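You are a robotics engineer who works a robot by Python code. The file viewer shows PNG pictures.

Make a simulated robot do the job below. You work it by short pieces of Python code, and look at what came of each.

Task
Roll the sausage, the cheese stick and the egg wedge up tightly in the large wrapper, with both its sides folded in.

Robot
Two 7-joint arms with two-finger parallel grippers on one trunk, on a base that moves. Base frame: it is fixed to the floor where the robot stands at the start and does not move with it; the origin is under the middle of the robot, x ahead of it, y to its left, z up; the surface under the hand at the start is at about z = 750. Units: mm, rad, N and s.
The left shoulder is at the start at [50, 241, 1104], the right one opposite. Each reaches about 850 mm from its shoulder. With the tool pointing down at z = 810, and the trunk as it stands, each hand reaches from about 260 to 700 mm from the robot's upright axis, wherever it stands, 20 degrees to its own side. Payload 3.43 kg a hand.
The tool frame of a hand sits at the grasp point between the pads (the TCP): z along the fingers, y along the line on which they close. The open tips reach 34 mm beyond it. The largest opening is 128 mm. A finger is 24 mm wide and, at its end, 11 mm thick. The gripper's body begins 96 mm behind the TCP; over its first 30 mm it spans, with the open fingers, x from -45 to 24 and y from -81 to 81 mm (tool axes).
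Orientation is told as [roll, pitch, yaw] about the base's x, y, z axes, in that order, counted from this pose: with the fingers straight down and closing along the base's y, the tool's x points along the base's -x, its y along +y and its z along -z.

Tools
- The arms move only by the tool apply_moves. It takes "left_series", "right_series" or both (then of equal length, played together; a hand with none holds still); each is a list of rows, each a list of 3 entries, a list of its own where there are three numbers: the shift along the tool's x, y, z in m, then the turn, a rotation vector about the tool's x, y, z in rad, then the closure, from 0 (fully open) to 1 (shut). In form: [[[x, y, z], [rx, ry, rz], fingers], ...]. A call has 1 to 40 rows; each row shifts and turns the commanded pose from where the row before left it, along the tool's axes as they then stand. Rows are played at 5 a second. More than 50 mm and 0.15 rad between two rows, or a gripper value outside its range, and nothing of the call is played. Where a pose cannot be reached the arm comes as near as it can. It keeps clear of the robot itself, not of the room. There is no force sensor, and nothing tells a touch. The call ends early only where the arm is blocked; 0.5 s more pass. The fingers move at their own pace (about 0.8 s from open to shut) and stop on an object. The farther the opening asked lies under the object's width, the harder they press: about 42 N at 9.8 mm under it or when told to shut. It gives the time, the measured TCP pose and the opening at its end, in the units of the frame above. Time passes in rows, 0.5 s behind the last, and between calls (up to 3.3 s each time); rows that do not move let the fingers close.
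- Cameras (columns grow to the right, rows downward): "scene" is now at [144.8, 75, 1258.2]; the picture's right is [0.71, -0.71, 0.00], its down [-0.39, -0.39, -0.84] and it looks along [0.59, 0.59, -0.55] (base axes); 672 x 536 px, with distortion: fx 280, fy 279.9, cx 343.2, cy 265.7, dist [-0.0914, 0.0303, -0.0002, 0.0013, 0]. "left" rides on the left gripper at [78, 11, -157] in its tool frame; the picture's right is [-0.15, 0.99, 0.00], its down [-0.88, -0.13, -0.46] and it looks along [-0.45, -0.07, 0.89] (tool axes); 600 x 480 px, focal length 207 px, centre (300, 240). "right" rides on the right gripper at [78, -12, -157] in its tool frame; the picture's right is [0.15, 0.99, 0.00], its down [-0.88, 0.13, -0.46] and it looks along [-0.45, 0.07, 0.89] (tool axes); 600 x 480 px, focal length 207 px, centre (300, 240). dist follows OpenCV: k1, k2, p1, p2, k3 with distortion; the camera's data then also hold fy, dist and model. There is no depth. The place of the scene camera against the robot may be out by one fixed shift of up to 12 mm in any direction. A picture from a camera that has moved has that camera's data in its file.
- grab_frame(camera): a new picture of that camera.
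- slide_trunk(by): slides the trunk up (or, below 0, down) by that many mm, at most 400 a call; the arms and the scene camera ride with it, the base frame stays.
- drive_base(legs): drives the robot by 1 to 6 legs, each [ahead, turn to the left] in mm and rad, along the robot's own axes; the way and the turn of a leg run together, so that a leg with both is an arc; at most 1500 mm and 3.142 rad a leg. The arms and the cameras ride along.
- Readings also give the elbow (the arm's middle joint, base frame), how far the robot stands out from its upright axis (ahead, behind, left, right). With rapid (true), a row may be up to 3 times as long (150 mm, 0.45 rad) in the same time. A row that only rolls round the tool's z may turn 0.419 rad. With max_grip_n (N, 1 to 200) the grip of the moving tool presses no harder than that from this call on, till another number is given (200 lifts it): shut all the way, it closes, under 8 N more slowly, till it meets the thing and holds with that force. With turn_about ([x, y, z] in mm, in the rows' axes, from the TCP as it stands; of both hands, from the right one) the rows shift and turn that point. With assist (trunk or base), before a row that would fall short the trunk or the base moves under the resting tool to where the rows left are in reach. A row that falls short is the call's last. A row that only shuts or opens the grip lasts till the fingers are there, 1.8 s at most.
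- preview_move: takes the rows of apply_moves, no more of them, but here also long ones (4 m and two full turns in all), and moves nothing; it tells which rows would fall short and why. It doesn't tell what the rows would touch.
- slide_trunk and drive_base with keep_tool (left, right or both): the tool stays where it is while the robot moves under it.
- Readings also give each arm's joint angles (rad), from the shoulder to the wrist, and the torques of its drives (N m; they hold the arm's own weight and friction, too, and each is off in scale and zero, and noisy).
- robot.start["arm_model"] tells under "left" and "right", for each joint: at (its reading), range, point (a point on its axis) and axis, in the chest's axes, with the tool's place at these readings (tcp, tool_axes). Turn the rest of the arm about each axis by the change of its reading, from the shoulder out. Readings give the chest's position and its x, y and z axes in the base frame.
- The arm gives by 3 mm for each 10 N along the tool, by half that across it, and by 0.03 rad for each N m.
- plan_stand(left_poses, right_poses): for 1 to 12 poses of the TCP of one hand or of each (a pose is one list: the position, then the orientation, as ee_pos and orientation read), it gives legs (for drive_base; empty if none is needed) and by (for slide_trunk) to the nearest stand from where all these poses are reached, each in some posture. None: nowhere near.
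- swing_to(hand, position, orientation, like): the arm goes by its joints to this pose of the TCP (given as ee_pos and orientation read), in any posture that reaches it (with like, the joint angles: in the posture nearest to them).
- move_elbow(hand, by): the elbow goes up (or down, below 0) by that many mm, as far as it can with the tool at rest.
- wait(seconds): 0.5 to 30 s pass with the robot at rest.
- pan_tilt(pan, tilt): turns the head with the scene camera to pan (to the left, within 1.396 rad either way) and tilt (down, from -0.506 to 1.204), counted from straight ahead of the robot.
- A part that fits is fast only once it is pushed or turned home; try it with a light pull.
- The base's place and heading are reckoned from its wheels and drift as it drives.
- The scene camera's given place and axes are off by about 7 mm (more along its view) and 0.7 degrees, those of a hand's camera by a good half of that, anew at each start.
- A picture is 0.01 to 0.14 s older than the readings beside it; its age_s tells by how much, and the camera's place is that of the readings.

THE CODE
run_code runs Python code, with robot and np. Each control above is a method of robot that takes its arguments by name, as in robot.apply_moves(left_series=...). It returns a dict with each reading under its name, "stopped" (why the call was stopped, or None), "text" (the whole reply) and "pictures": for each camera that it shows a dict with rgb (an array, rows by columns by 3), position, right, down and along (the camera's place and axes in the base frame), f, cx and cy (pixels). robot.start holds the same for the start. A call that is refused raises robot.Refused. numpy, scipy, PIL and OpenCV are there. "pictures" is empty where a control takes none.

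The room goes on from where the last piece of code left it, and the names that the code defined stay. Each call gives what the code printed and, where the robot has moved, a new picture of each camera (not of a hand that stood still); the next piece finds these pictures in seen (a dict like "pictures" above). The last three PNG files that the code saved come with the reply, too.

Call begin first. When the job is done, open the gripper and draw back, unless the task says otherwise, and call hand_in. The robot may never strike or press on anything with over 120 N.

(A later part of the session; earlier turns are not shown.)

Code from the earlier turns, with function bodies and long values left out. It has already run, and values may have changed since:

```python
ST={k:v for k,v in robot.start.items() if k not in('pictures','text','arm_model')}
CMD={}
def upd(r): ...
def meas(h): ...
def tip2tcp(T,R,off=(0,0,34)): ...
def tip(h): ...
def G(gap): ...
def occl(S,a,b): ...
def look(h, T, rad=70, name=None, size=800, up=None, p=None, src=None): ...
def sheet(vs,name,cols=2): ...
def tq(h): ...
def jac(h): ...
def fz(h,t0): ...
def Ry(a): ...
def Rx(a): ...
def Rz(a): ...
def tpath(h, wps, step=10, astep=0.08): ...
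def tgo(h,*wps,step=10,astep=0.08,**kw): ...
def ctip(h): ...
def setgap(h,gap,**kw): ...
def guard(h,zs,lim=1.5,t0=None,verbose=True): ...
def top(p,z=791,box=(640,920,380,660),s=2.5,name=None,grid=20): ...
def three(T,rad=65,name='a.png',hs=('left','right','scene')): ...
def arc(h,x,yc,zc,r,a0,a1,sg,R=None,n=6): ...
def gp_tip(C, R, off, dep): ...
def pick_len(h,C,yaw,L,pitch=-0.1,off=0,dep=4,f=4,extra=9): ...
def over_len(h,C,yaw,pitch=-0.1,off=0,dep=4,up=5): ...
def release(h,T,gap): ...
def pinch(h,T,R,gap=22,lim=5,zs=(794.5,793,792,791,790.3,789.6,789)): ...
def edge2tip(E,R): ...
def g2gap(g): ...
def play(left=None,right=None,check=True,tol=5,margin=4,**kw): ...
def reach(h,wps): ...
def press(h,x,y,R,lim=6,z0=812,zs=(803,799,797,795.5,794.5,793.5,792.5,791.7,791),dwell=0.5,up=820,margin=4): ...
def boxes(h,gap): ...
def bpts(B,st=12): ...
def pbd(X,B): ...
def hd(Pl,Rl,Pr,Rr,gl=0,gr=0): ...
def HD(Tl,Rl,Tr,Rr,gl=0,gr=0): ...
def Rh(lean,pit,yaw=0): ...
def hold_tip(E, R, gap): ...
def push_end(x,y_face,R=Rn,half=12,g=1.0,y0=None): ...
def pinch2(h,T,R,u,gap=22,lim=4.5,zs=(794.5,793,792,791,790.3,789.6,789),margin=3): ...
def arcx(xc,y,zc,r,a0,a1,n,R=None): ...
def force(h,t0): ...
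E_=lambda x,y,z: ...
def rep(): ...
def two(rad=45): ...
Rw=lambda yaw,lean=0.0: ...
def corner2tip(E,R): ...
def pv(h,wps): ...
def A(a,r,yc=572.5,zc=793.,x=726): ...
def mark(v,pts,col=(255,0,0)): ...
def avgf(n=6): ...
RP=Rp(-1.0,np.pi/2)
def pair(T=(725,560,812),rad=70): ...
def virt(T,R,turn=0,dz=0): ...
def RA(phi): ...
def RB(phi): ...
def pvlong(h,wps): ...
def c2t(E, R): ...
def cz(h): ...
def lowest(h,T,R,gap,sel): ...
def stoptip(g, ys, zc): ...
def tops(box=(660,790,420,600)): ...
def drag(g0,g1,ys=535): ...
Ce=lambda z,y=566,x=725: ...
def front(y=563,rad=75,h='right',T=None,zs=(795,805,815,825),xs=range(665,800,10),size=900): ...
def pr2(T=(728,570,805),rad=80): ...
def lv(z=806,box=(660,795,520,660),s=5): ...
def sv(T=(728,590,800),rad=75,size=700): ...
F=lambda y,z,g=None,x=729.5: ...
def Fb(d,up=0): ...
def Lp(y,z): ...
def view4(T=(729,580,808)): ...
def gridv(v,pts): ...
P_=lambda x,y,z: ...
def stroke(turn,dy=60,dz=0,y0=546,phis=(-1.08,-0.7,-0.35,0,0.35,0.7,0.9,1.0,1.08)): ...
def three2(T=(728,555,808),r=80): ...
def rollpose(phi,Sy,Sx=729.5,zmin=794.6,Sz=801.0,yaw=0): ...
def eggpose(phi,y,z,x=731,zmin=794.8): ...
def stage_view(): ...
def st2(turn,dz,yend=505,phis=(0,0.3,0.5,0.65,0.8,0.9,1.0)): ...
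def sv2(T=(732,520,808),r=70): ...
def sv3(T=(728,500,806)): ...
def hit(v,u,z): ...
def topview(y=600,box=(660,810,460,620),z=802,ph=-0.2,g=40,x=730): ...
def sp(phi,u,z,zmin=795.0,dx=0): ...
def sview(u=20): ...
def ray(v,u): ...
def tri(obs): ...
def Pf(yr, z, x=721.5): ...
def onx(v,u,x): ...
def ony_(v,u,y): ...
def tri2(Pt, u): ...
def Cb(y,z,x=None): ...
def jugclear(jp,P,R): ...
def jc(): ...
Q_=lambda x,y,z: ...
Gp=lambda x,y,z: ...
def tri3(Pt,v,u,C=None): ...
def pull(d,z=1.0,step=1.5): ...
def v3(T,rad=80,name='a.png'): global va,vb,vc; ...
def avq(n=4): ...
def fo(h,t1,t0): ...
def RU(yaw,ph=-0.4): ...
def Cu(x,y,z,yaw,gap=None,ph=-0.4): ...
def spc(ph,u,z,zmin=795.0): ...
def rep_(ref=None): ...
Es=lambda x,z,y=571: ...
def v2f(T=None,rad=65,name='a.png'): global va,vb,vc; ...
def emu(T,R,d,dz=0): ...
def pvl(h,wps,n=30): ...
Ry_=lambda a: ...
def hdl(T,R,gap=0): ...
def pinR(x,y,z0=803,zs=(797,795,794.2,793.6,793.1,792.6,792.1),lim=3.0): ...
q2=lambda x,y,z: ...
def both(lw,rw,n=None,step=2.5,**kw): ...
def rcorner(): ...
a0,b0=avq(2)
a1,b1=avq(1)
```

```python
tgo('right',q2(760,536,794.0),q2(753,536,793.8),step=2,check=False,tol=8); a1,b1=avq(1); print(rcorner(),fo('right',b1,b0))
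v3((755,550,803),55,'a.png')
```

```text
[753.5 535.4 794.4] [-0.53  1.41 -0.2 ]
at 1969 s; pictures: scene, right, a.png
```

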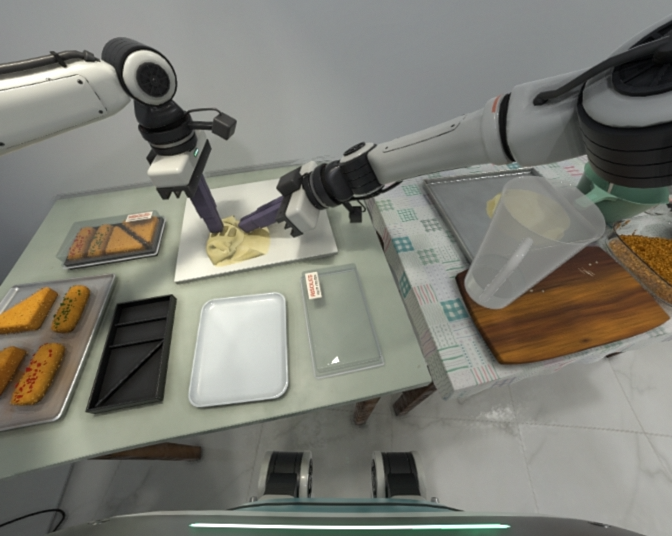

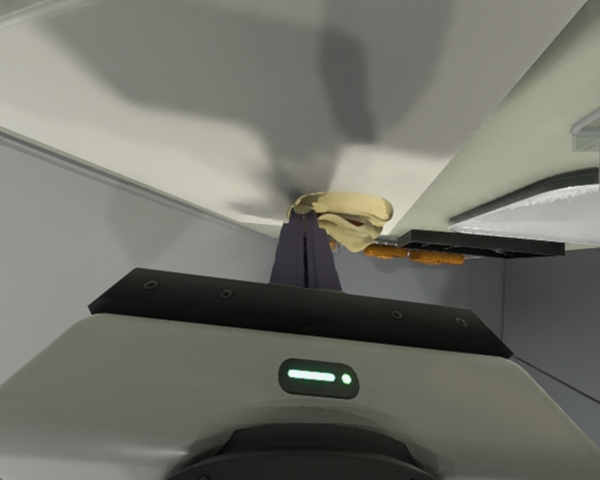

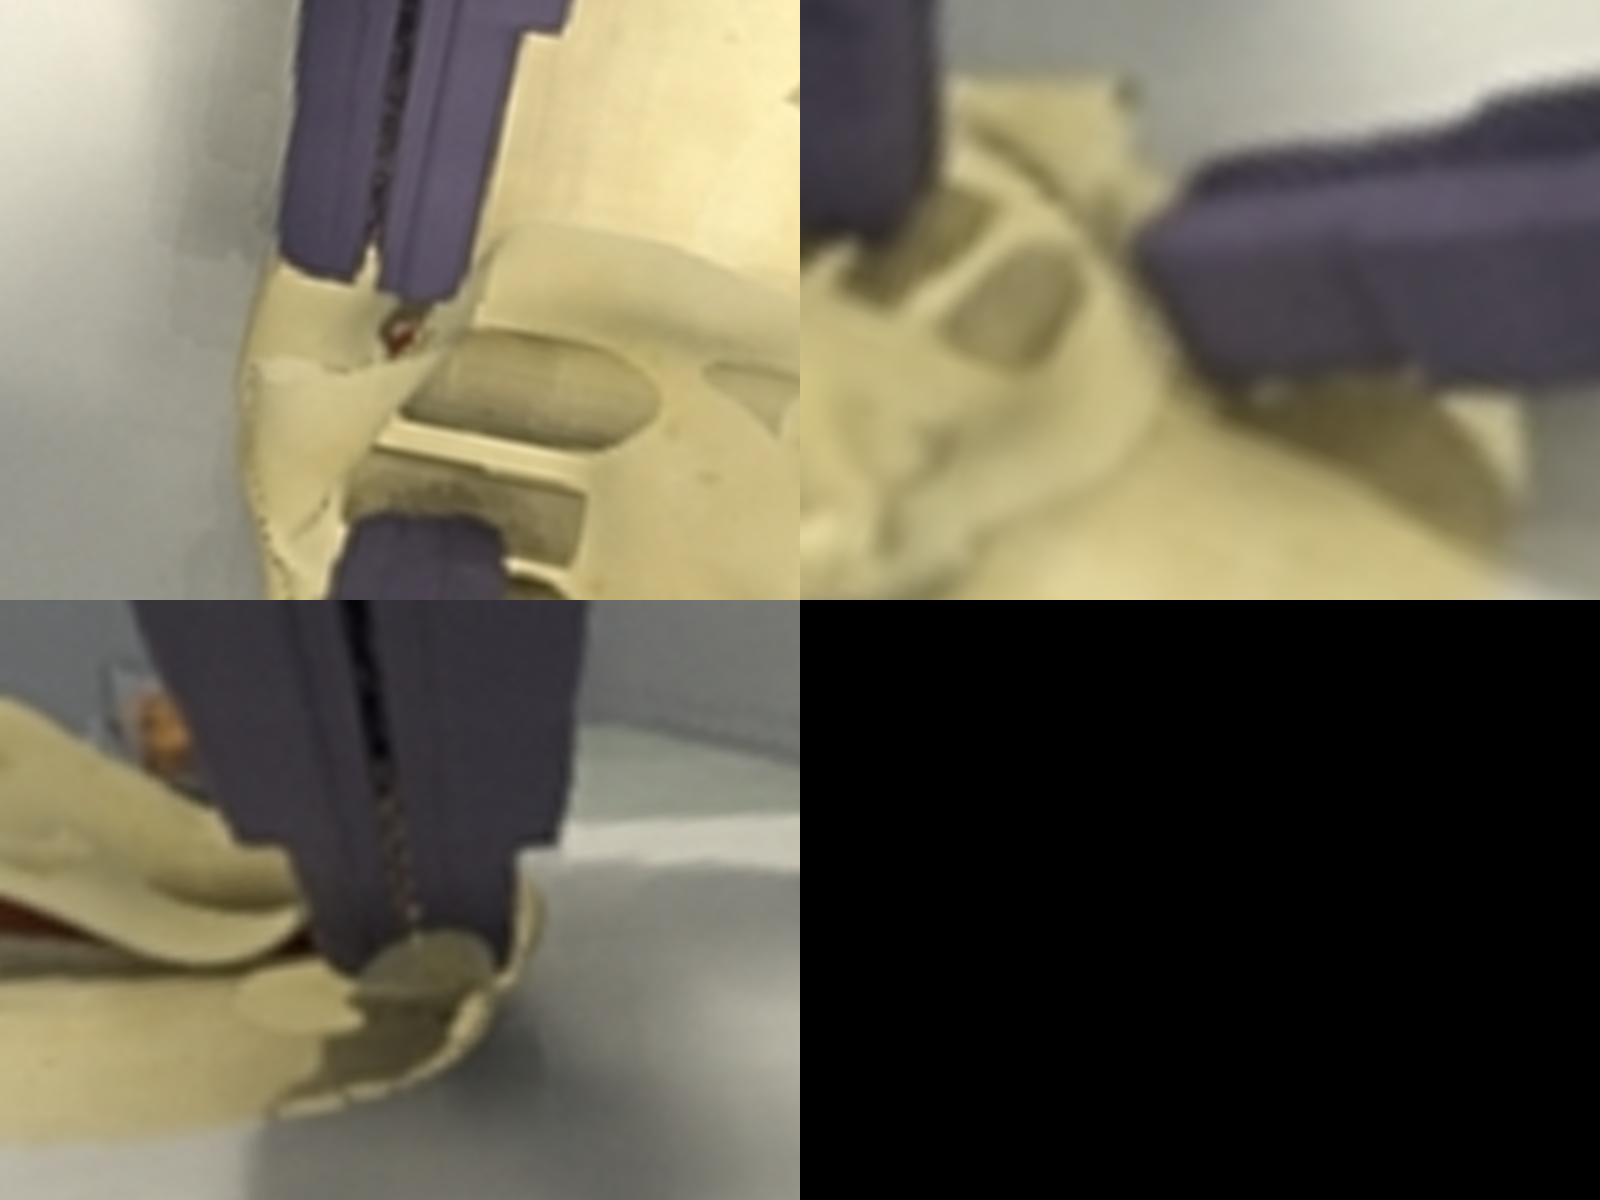

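```python
for z in (793.2,792.6,792.0):
    tgo('right',q2(753,536,z),step=2,check=False,tol=8); a1,b1=avq(1); f=fo('right',b1,b0); print(z,rcorner(),f)
    if -f[2]>3: break
T=ctip('left'); print(T)
tgo('left',([T[0],T[1],813],),step=1.5); print(tip('left'))
v3((755,570,805),55,'a.png')
tgo('left',([T[0],T[1],820],),step=1.5); upd(robot.wait(seconds=1)); print(tip('left'))
v3((755,570,805),55,'b.png')
```

```text
793.2 [752.6 535.6 795.2] [-2.76 -1.45  0.63]
792.6 [752.7 535.5 794.9] [-3.12 -1.94 -0.42]
792.0 [752.5 535.5 794.9] [-2.73 -1.21 -0.97]
[755.185 591.239 807.9  ]
[755.323 589.828 812.5  ]
[757.034 591.395 818.9  ]
at 1975 s; pictures: scene, left, a.png, b.png
```

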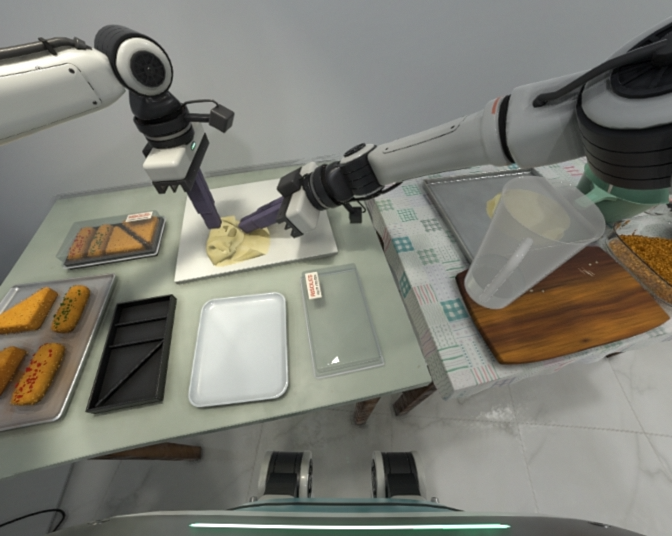

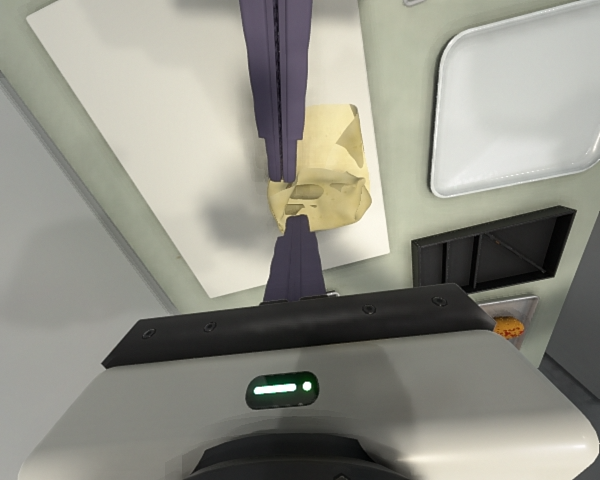

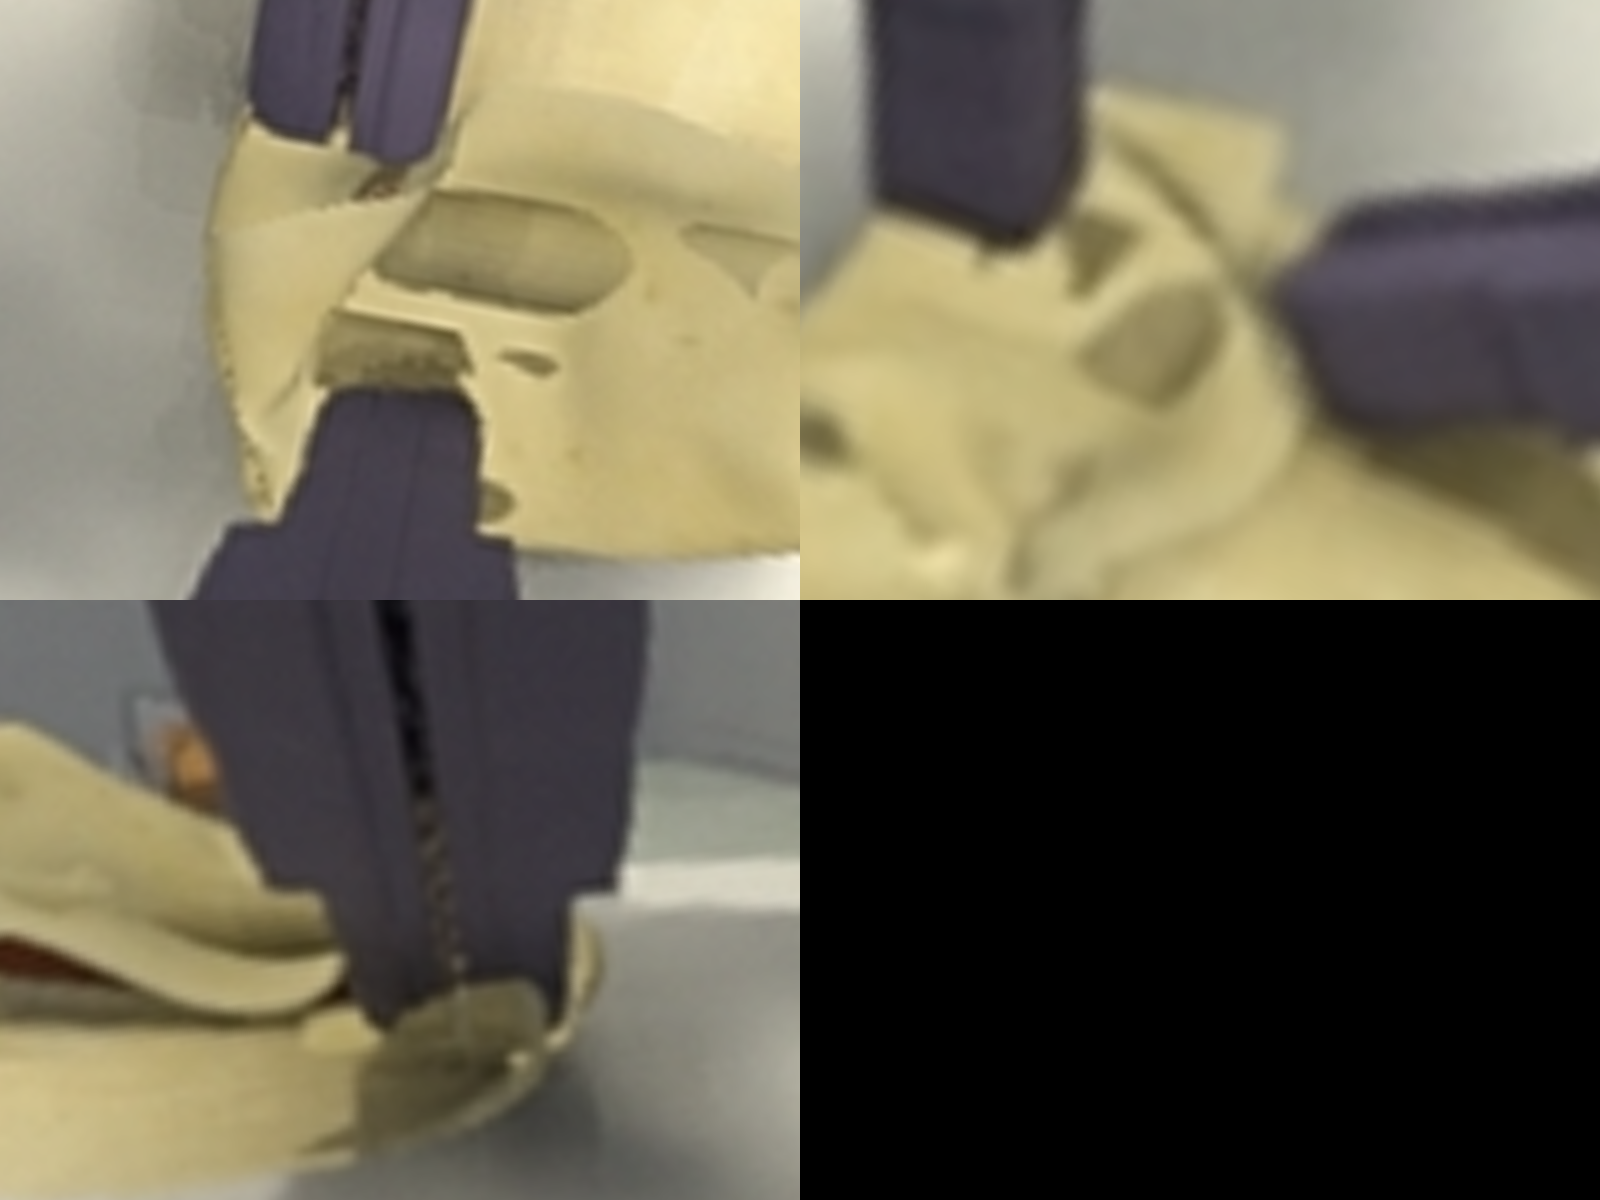

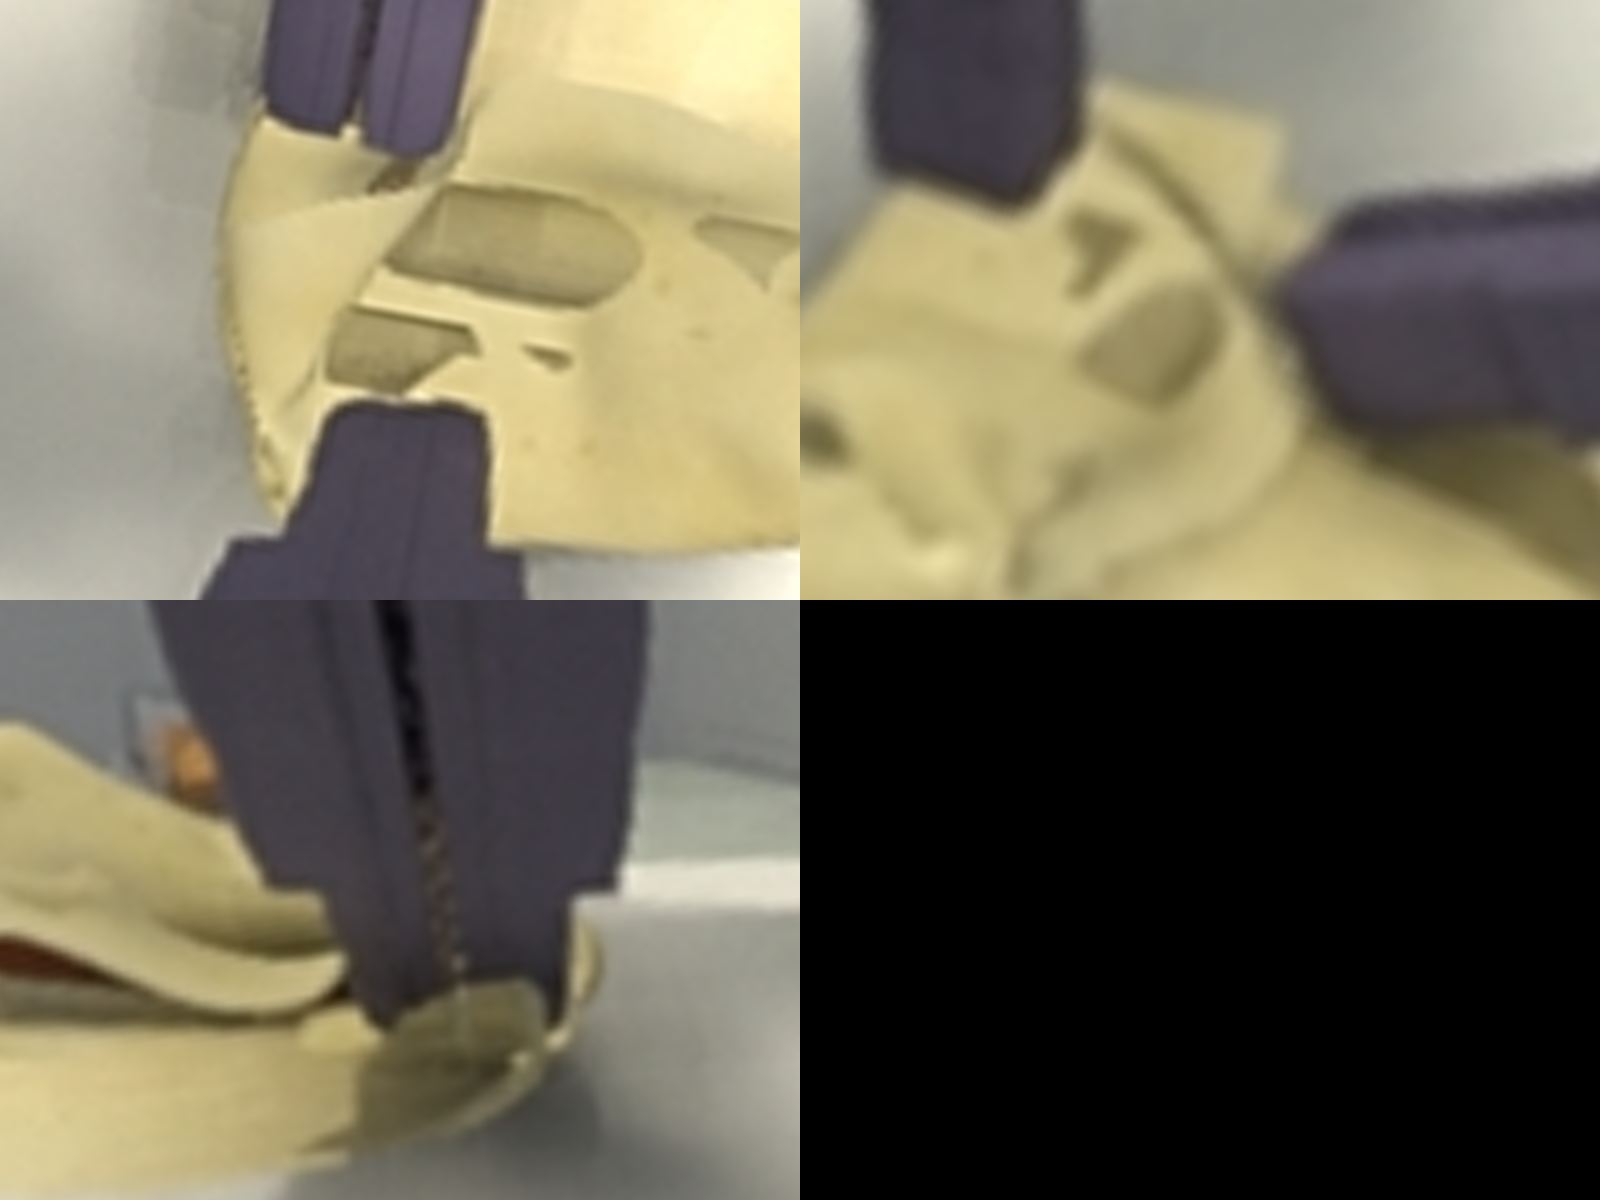

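```python
tgo('right',q2(753,536,791.3),step=2,check=False,tol=8); a1,b1=avq(1); print(rcorner(),fo('right',b1,b0))
tgo('left',([752,600,845],),step=8)
pl=topview(640,(655,805,485,630),805)
v3((730,570,805),70,'c.png')
```

```text
[752.6 535.5 794.7] [-1.22 -0.74 -3.47]
[ 718.022  598.89  1059.399]
at 1978 s; pictures: scene, left, b.png, a.png, c.png
```

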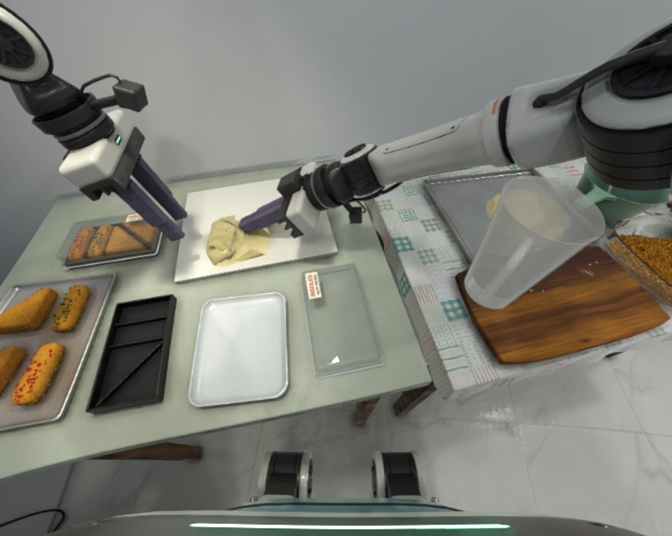

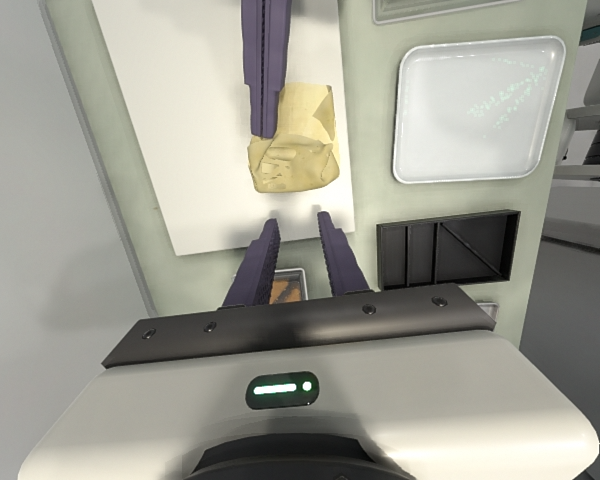

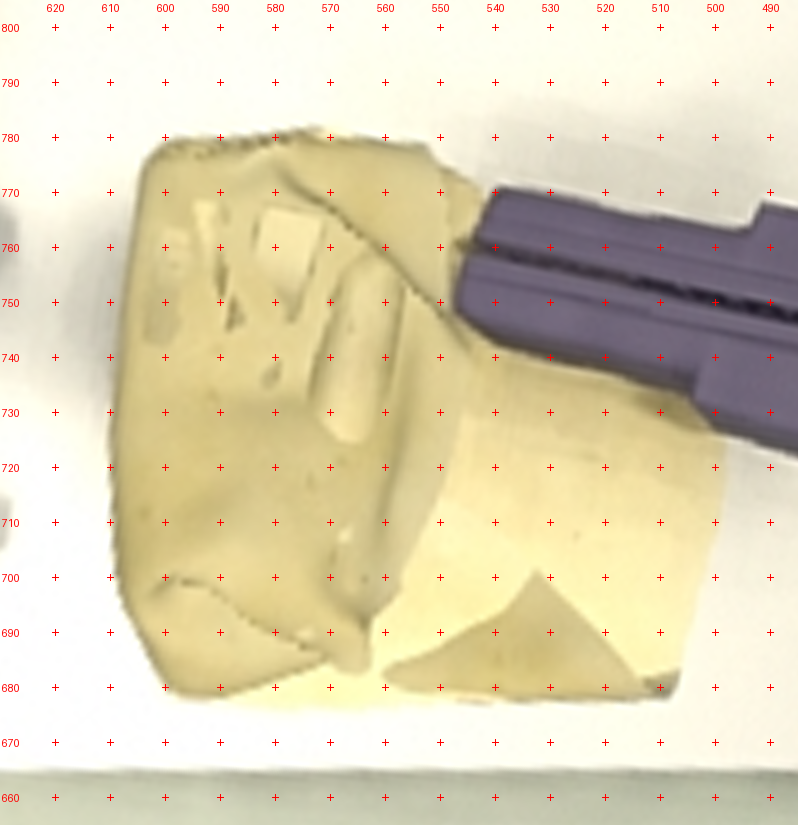

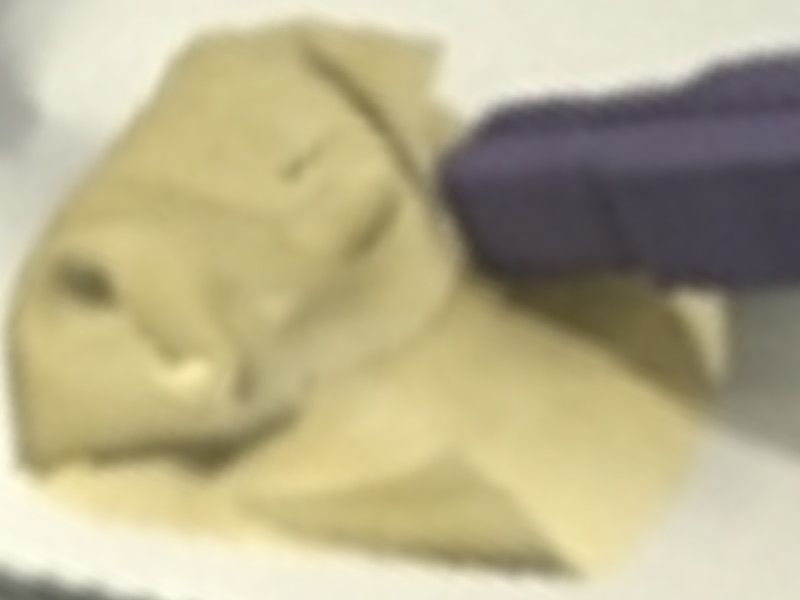

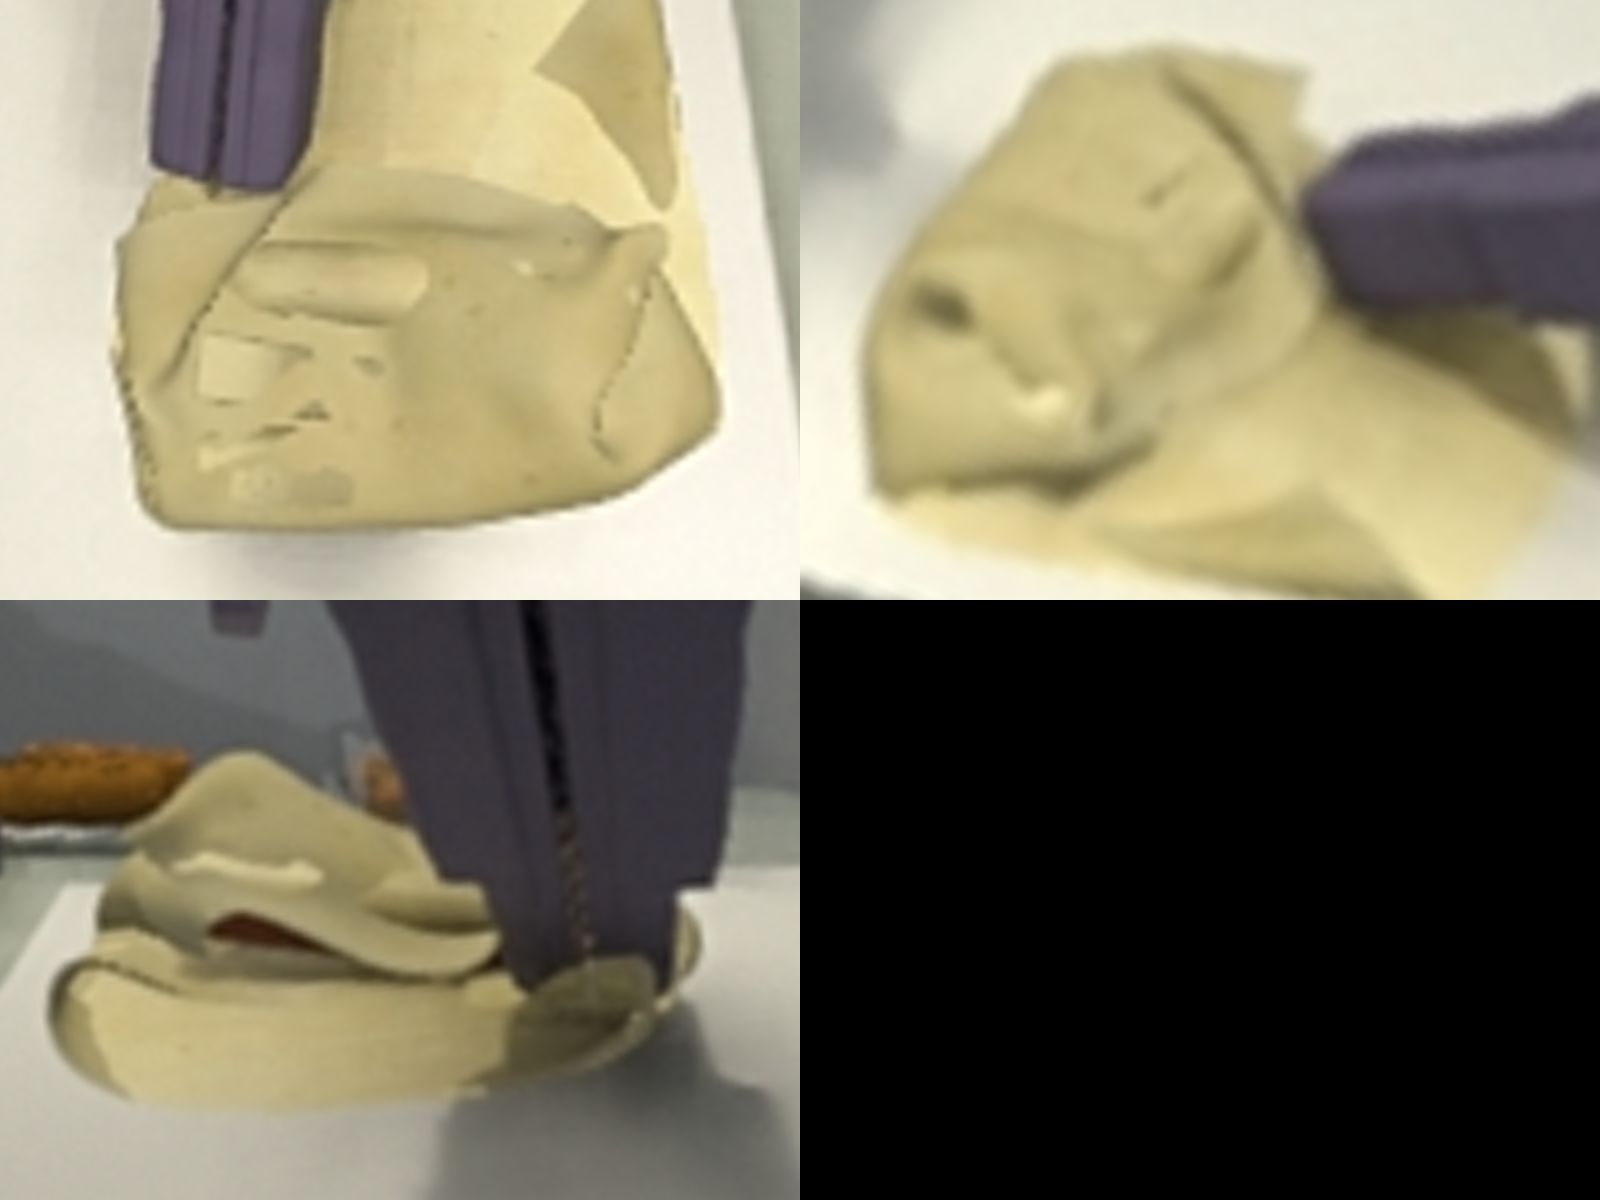

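```python
CMD.pop('left',None)
YB=-0.2; bk2=np.array([-np.sin(YB),np.cos(YB),0]); ax2=np.array([np.cos(YB),np.sin(YB),0])
CH=np.array([733.7,584.2,799.0]); SA=np.array([725.7,570.0,801.0])
for ph in (-1.0,-0.95,-0.9,-0.85):
    R=Rz(YB)@RB(ph); E=CH-1.5*bk2; E[2]=795; T=c2t(E,R)
    print(ph,T,lowest('left',T,R,112,lambda X:(X[:,0]>735)&(X[:,1]>705)),lowest('left',T,R,112,lambda X:(X[:,1]>668)),hdl(T,R,112),hdl(T,R,74))
R=Rz(YB)@RB(-0.95); E=CH-1.5*bk2-2*ax2; E[2]=795; T=c2t(E,R)
print(pvl('left',[(T+[0,0,40],R),(T,R)],20))
```

```text
-1.0 [732.114 576.376 805.098] [770.018 705.116 837.471] [838.062 691.323 837.471] 23.1 17.3
-0.95 [732.015 575.889 804.761] [754.443 705.945 843.776] [661.562 671.28  841.937] 22.2 16.2
-0.9 [731.92  575.419 804.4  ] [738.807 706.468 849.96 ] [661.078 668.892 845.503] 21.4 15.2
-0.85 [731.829 574.968 804.015] [844.329 707.136 873.551] [661.647 671.697 853.75 ] 20.7 14.2
8 rows: every row is in reach
at 1978 s; pictures: scene
```

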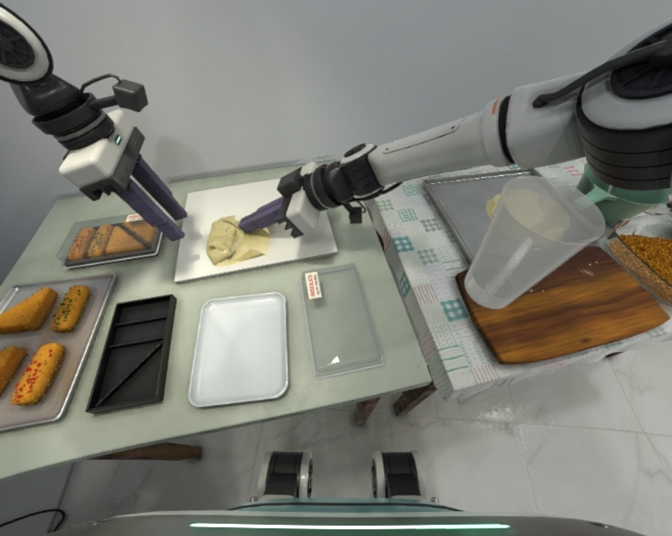

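```python
Rg=Rz(YB)@RB(-1.0); E=CH-1.5*bk2; E[2]=795; T0g=c2t(E,Rg); SLc=Rg.T@(CH-T0g); print(SLc)
SC=CH-15.5*bk2; SC[2]=801   # point of sausage axis abreast of cheese centre
def orb(th,ph,yaw=YB,rad=17,r=8.5,du=0,dz=0,dx=0):
    f=np.array([np.sin(yaw),-np.cos(yaw),0]); s=r*th
    C=SC+f*(s-rad*np.cos(th)+du)+np.array([dx,0,rad*np.sin(th)+dz])
    R=Rz(yaw)@RB(ph); return (C-R@SLc,R),C
def hdr(Tl,Rl,gap,E,Rr): return round(hd(tip2tcp(np.array(Tl,float),Rl),Rl,tip2tcp(corner2tip(E,Rr),Rr),Rr,gap,0),1)
for yawr,lean in ((-0.35,1.0),(-0.35,1.15),(-0.55,1.0),(-0.55,1.15)):
    Rr=Rz(yawr)@Rx(lean-1.0)@RP
    out=[]
    for thd,ur,xr in ((45,27,753),(90,38,744),(135,54,742),(180,62,742)):
        row=[]
        for ph in (-0.2,0,0.2,0.4):
            (T,R),C=orb(np.radians(thd),ph,-0.1); row.append(float(hdr(T,R,74,(xr,563-ur,795),Rr)))
        out.append(row)
    print(yawr,lean,np.round(Rr[:,2],2),out)
```

```text
[-9.445  0.    -3.423]
-0.35 1.0 [ 0.29  0.79 -0.54] [[3.9, 4.0, 3.2, -20.4], [5.9, 4.9, 4.9, -19.5], [5.3, 5.3, 5.3, -22.5], [4.5, 4.5, -4.4, -25.8]]
-0.35 1.15 [ 0.31  0.86 -0.41] [[7.5, 7.3, 6.0, -0.6], [6.1, 5.8, 5.8, 2.1], [6.1, 6.1, 6.1, -3.5], [5.3, 5.3, 5.3, -14.4]]
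-0.55 1.0 [ 0.44  0.72 -0.54] [[5.0, 5.1, 4.4, -21.8], [5.0, 3.4, 3.5, -18.3], [3.7, 3.7, 3.7, -21.1], [2.9, 2.9, -5.2, -24.7]]
-0.55 1.15 [ 0.48  0.78 -0.41] [[8.5, 8.4, 7.1, -1.4], [6.2, 6.0, 5.9, 2.0], [5.3, 5.2, 5.1, -3.4], [4.3, 4.3, 4.3, -13.9]]
at 1978 s; pictures: none, as the robot has not moved
```

```python
Tg=T0g-2*ax2
tgo('left',(Tg+[0,15,45],Rg,G(112)),step=14,max_grip_n=200)
tgo('left',(Tg+[0,3,12],),step=8); tgo('left',(Tg,),step=3); upd(robot.wait(seconds=0.5))
def lcorner(): P,R=meas('left'); s=1 if R[2,0]<0 else -1; return np.round(tip('left')+12*s*R[:,0],1)
print(tip('left'),Tg,lcorner(),ST['left_finger_gap'])
v3((730,580,803),75,'a.png')
```

```text
[730.36  576.254 808.188] [730.154 576.773 805.098] [731.6 582.6 798.1] 111.4
at 1985 s; pictures: scene, left, a.png
```

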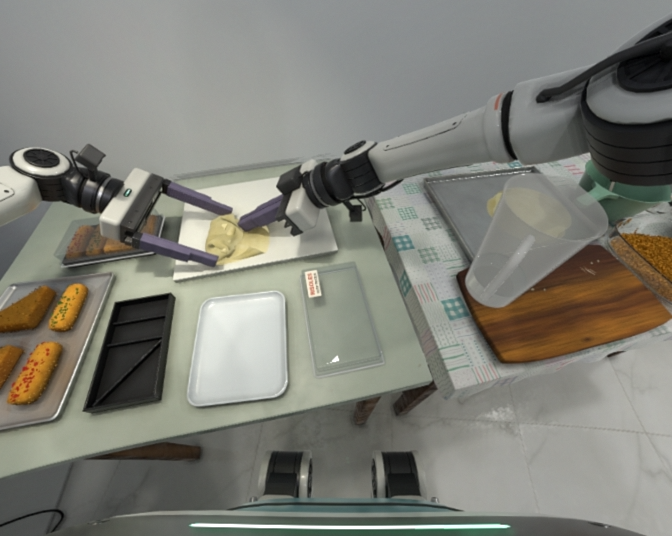

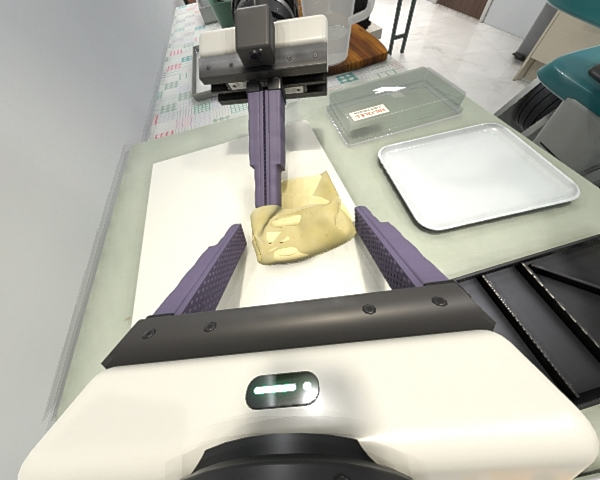

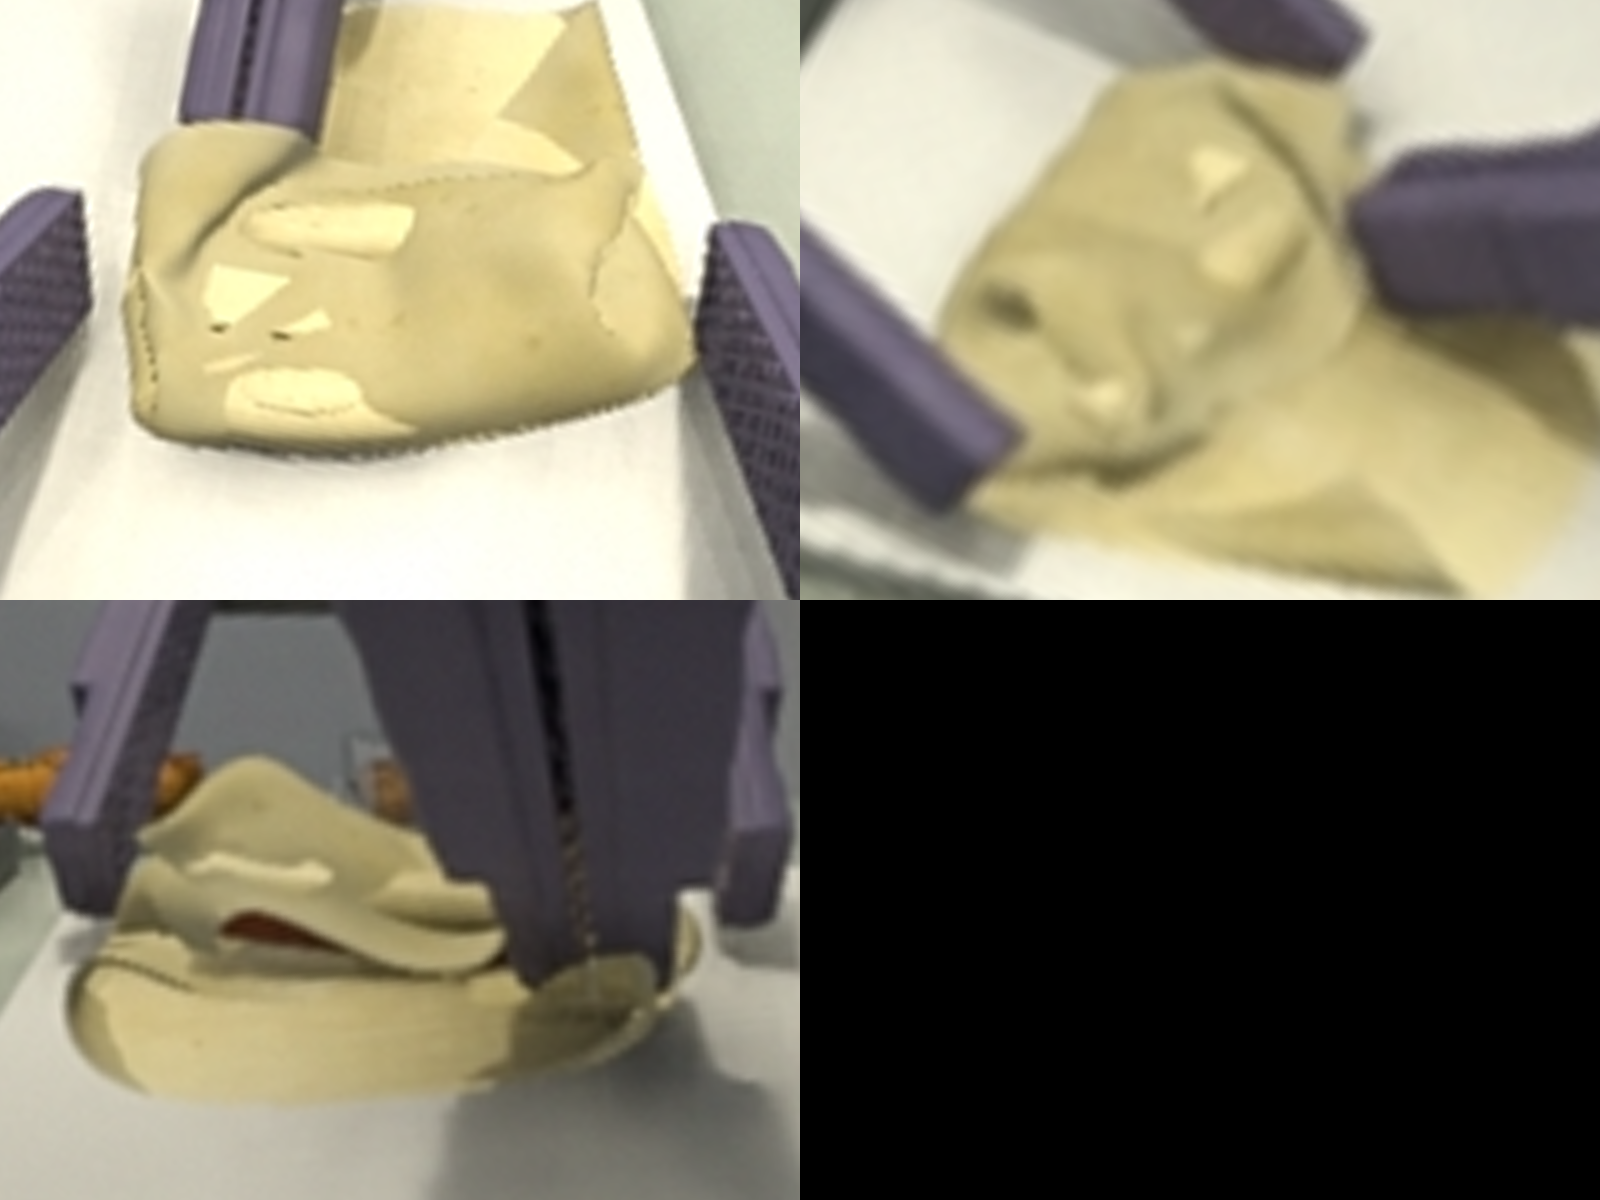

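```python
DZ=np.array([0,0,-3.0])
tgo('left',(Tg+DZ,),step=1.5,check=False,tol=8); upd(robot.wait(seconds=0.5)); print(lcorner())
tgo('left',(Tg+DZ+0.7*ax2,None,G(104)),(Tg+DZ+1.3*ax2,None,G(97)),(Tg+DZ+2*ax2,None,G(90)),(Tg+DZ+2*ax2,None,G(84)),step=1,check=False,tol=8,max_grip_n=8)
upd(robot.wait(seconds=0.5)); print(lcorner(),ST['left_finger_gap'])
v3((730,580,803),65,'a.png')
```

```text
[733.4 582.5 793.9]
[733.6 582.7 794. ] 82.5
at 1990 s; pictures: scene, left, a.png
```

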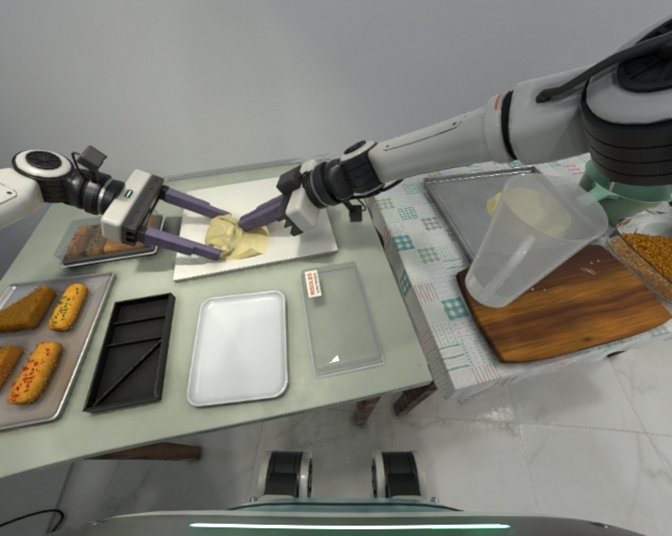

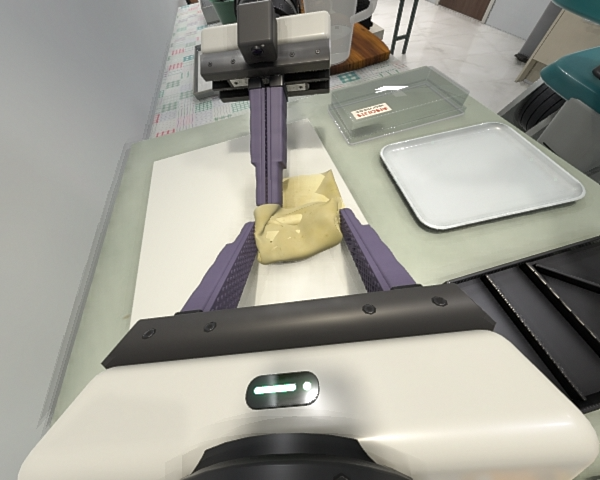

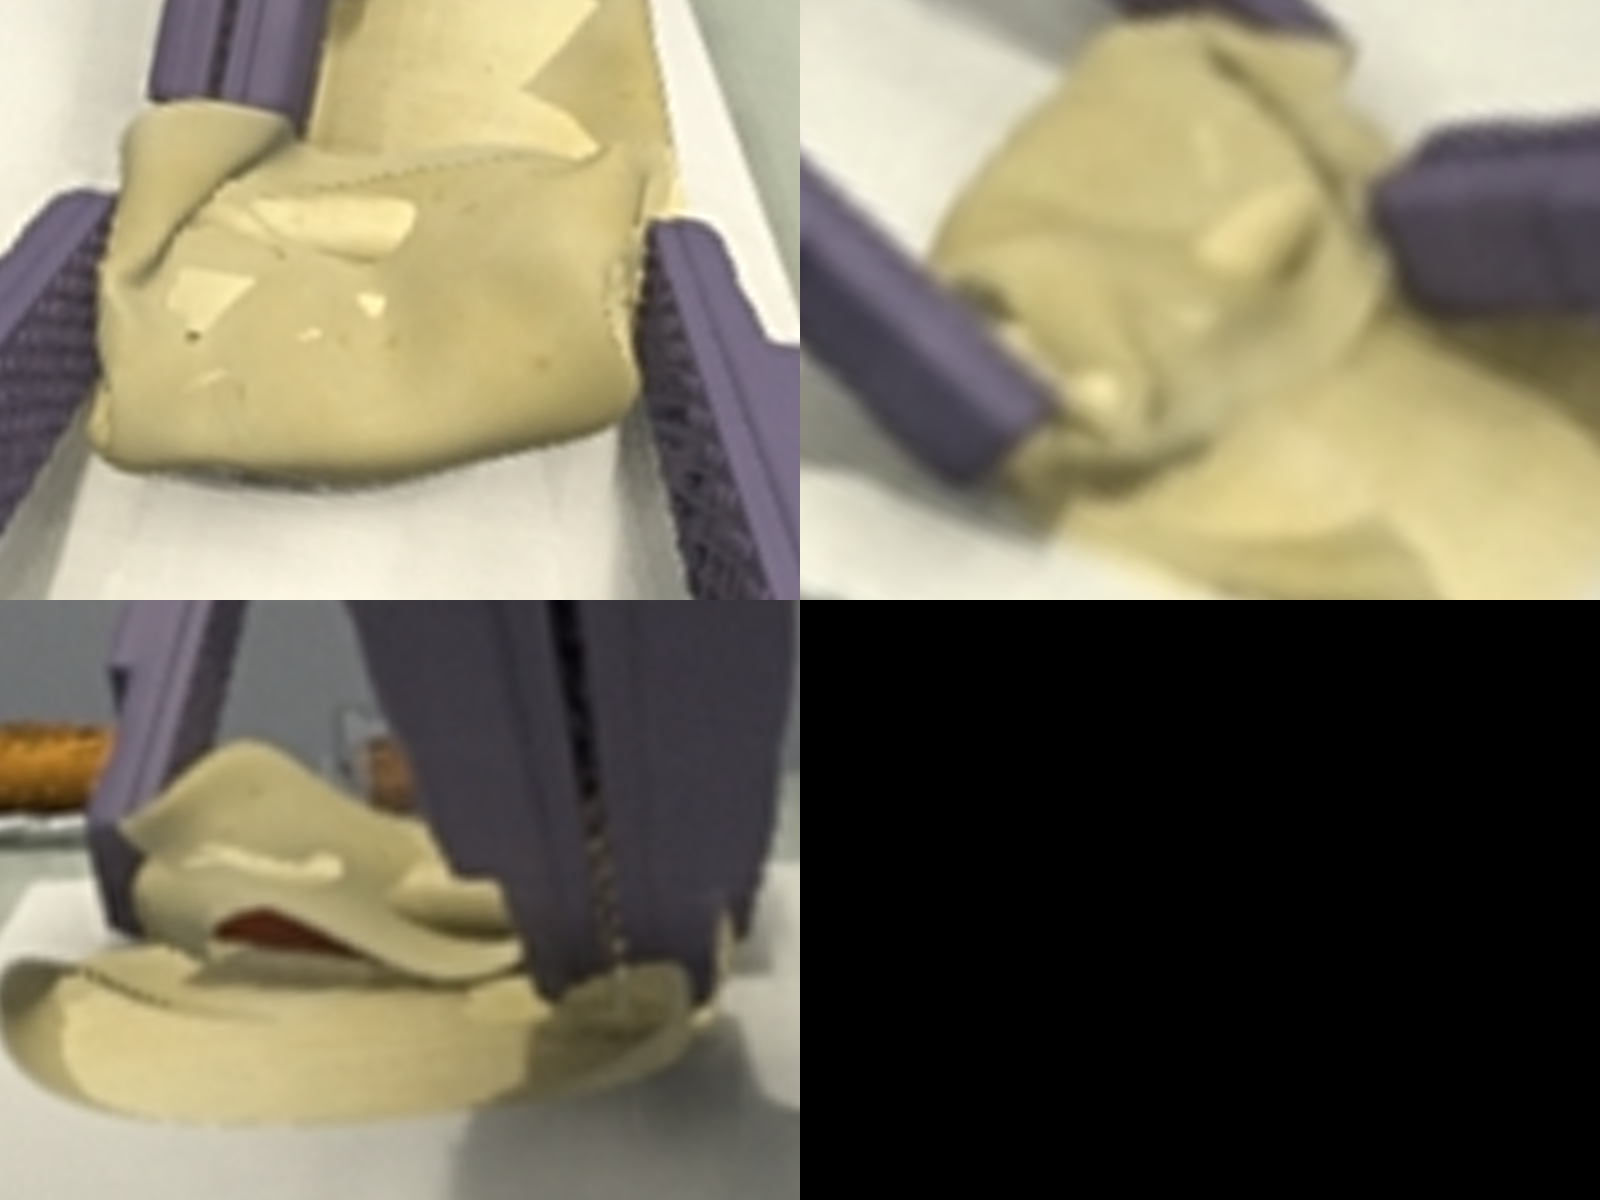

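```python
T=ctip('left')
tgo('left',(T+[0,0,0.7],None,G(78)),(T+[0,0,0.7],None,G(72)),(T+[0,0,0.7],None,G(60)),(T+[0,0,0.7],None,G(55)),check=False,tol=8,max_grip_n=5)
for i in range(3): upd(robot.wait(seconds=0.7)); print(ST['left_finger_gap'],lcorner())
v3((730,580,803),65,'a.png')
```

```text
71.1 [733.7 581.4 794.5]
71.1 [733.7 581.4 794.5]
71.1 [733.7 581.4 794.5]
at 2000 s; pictures: scene, left, a.png
```

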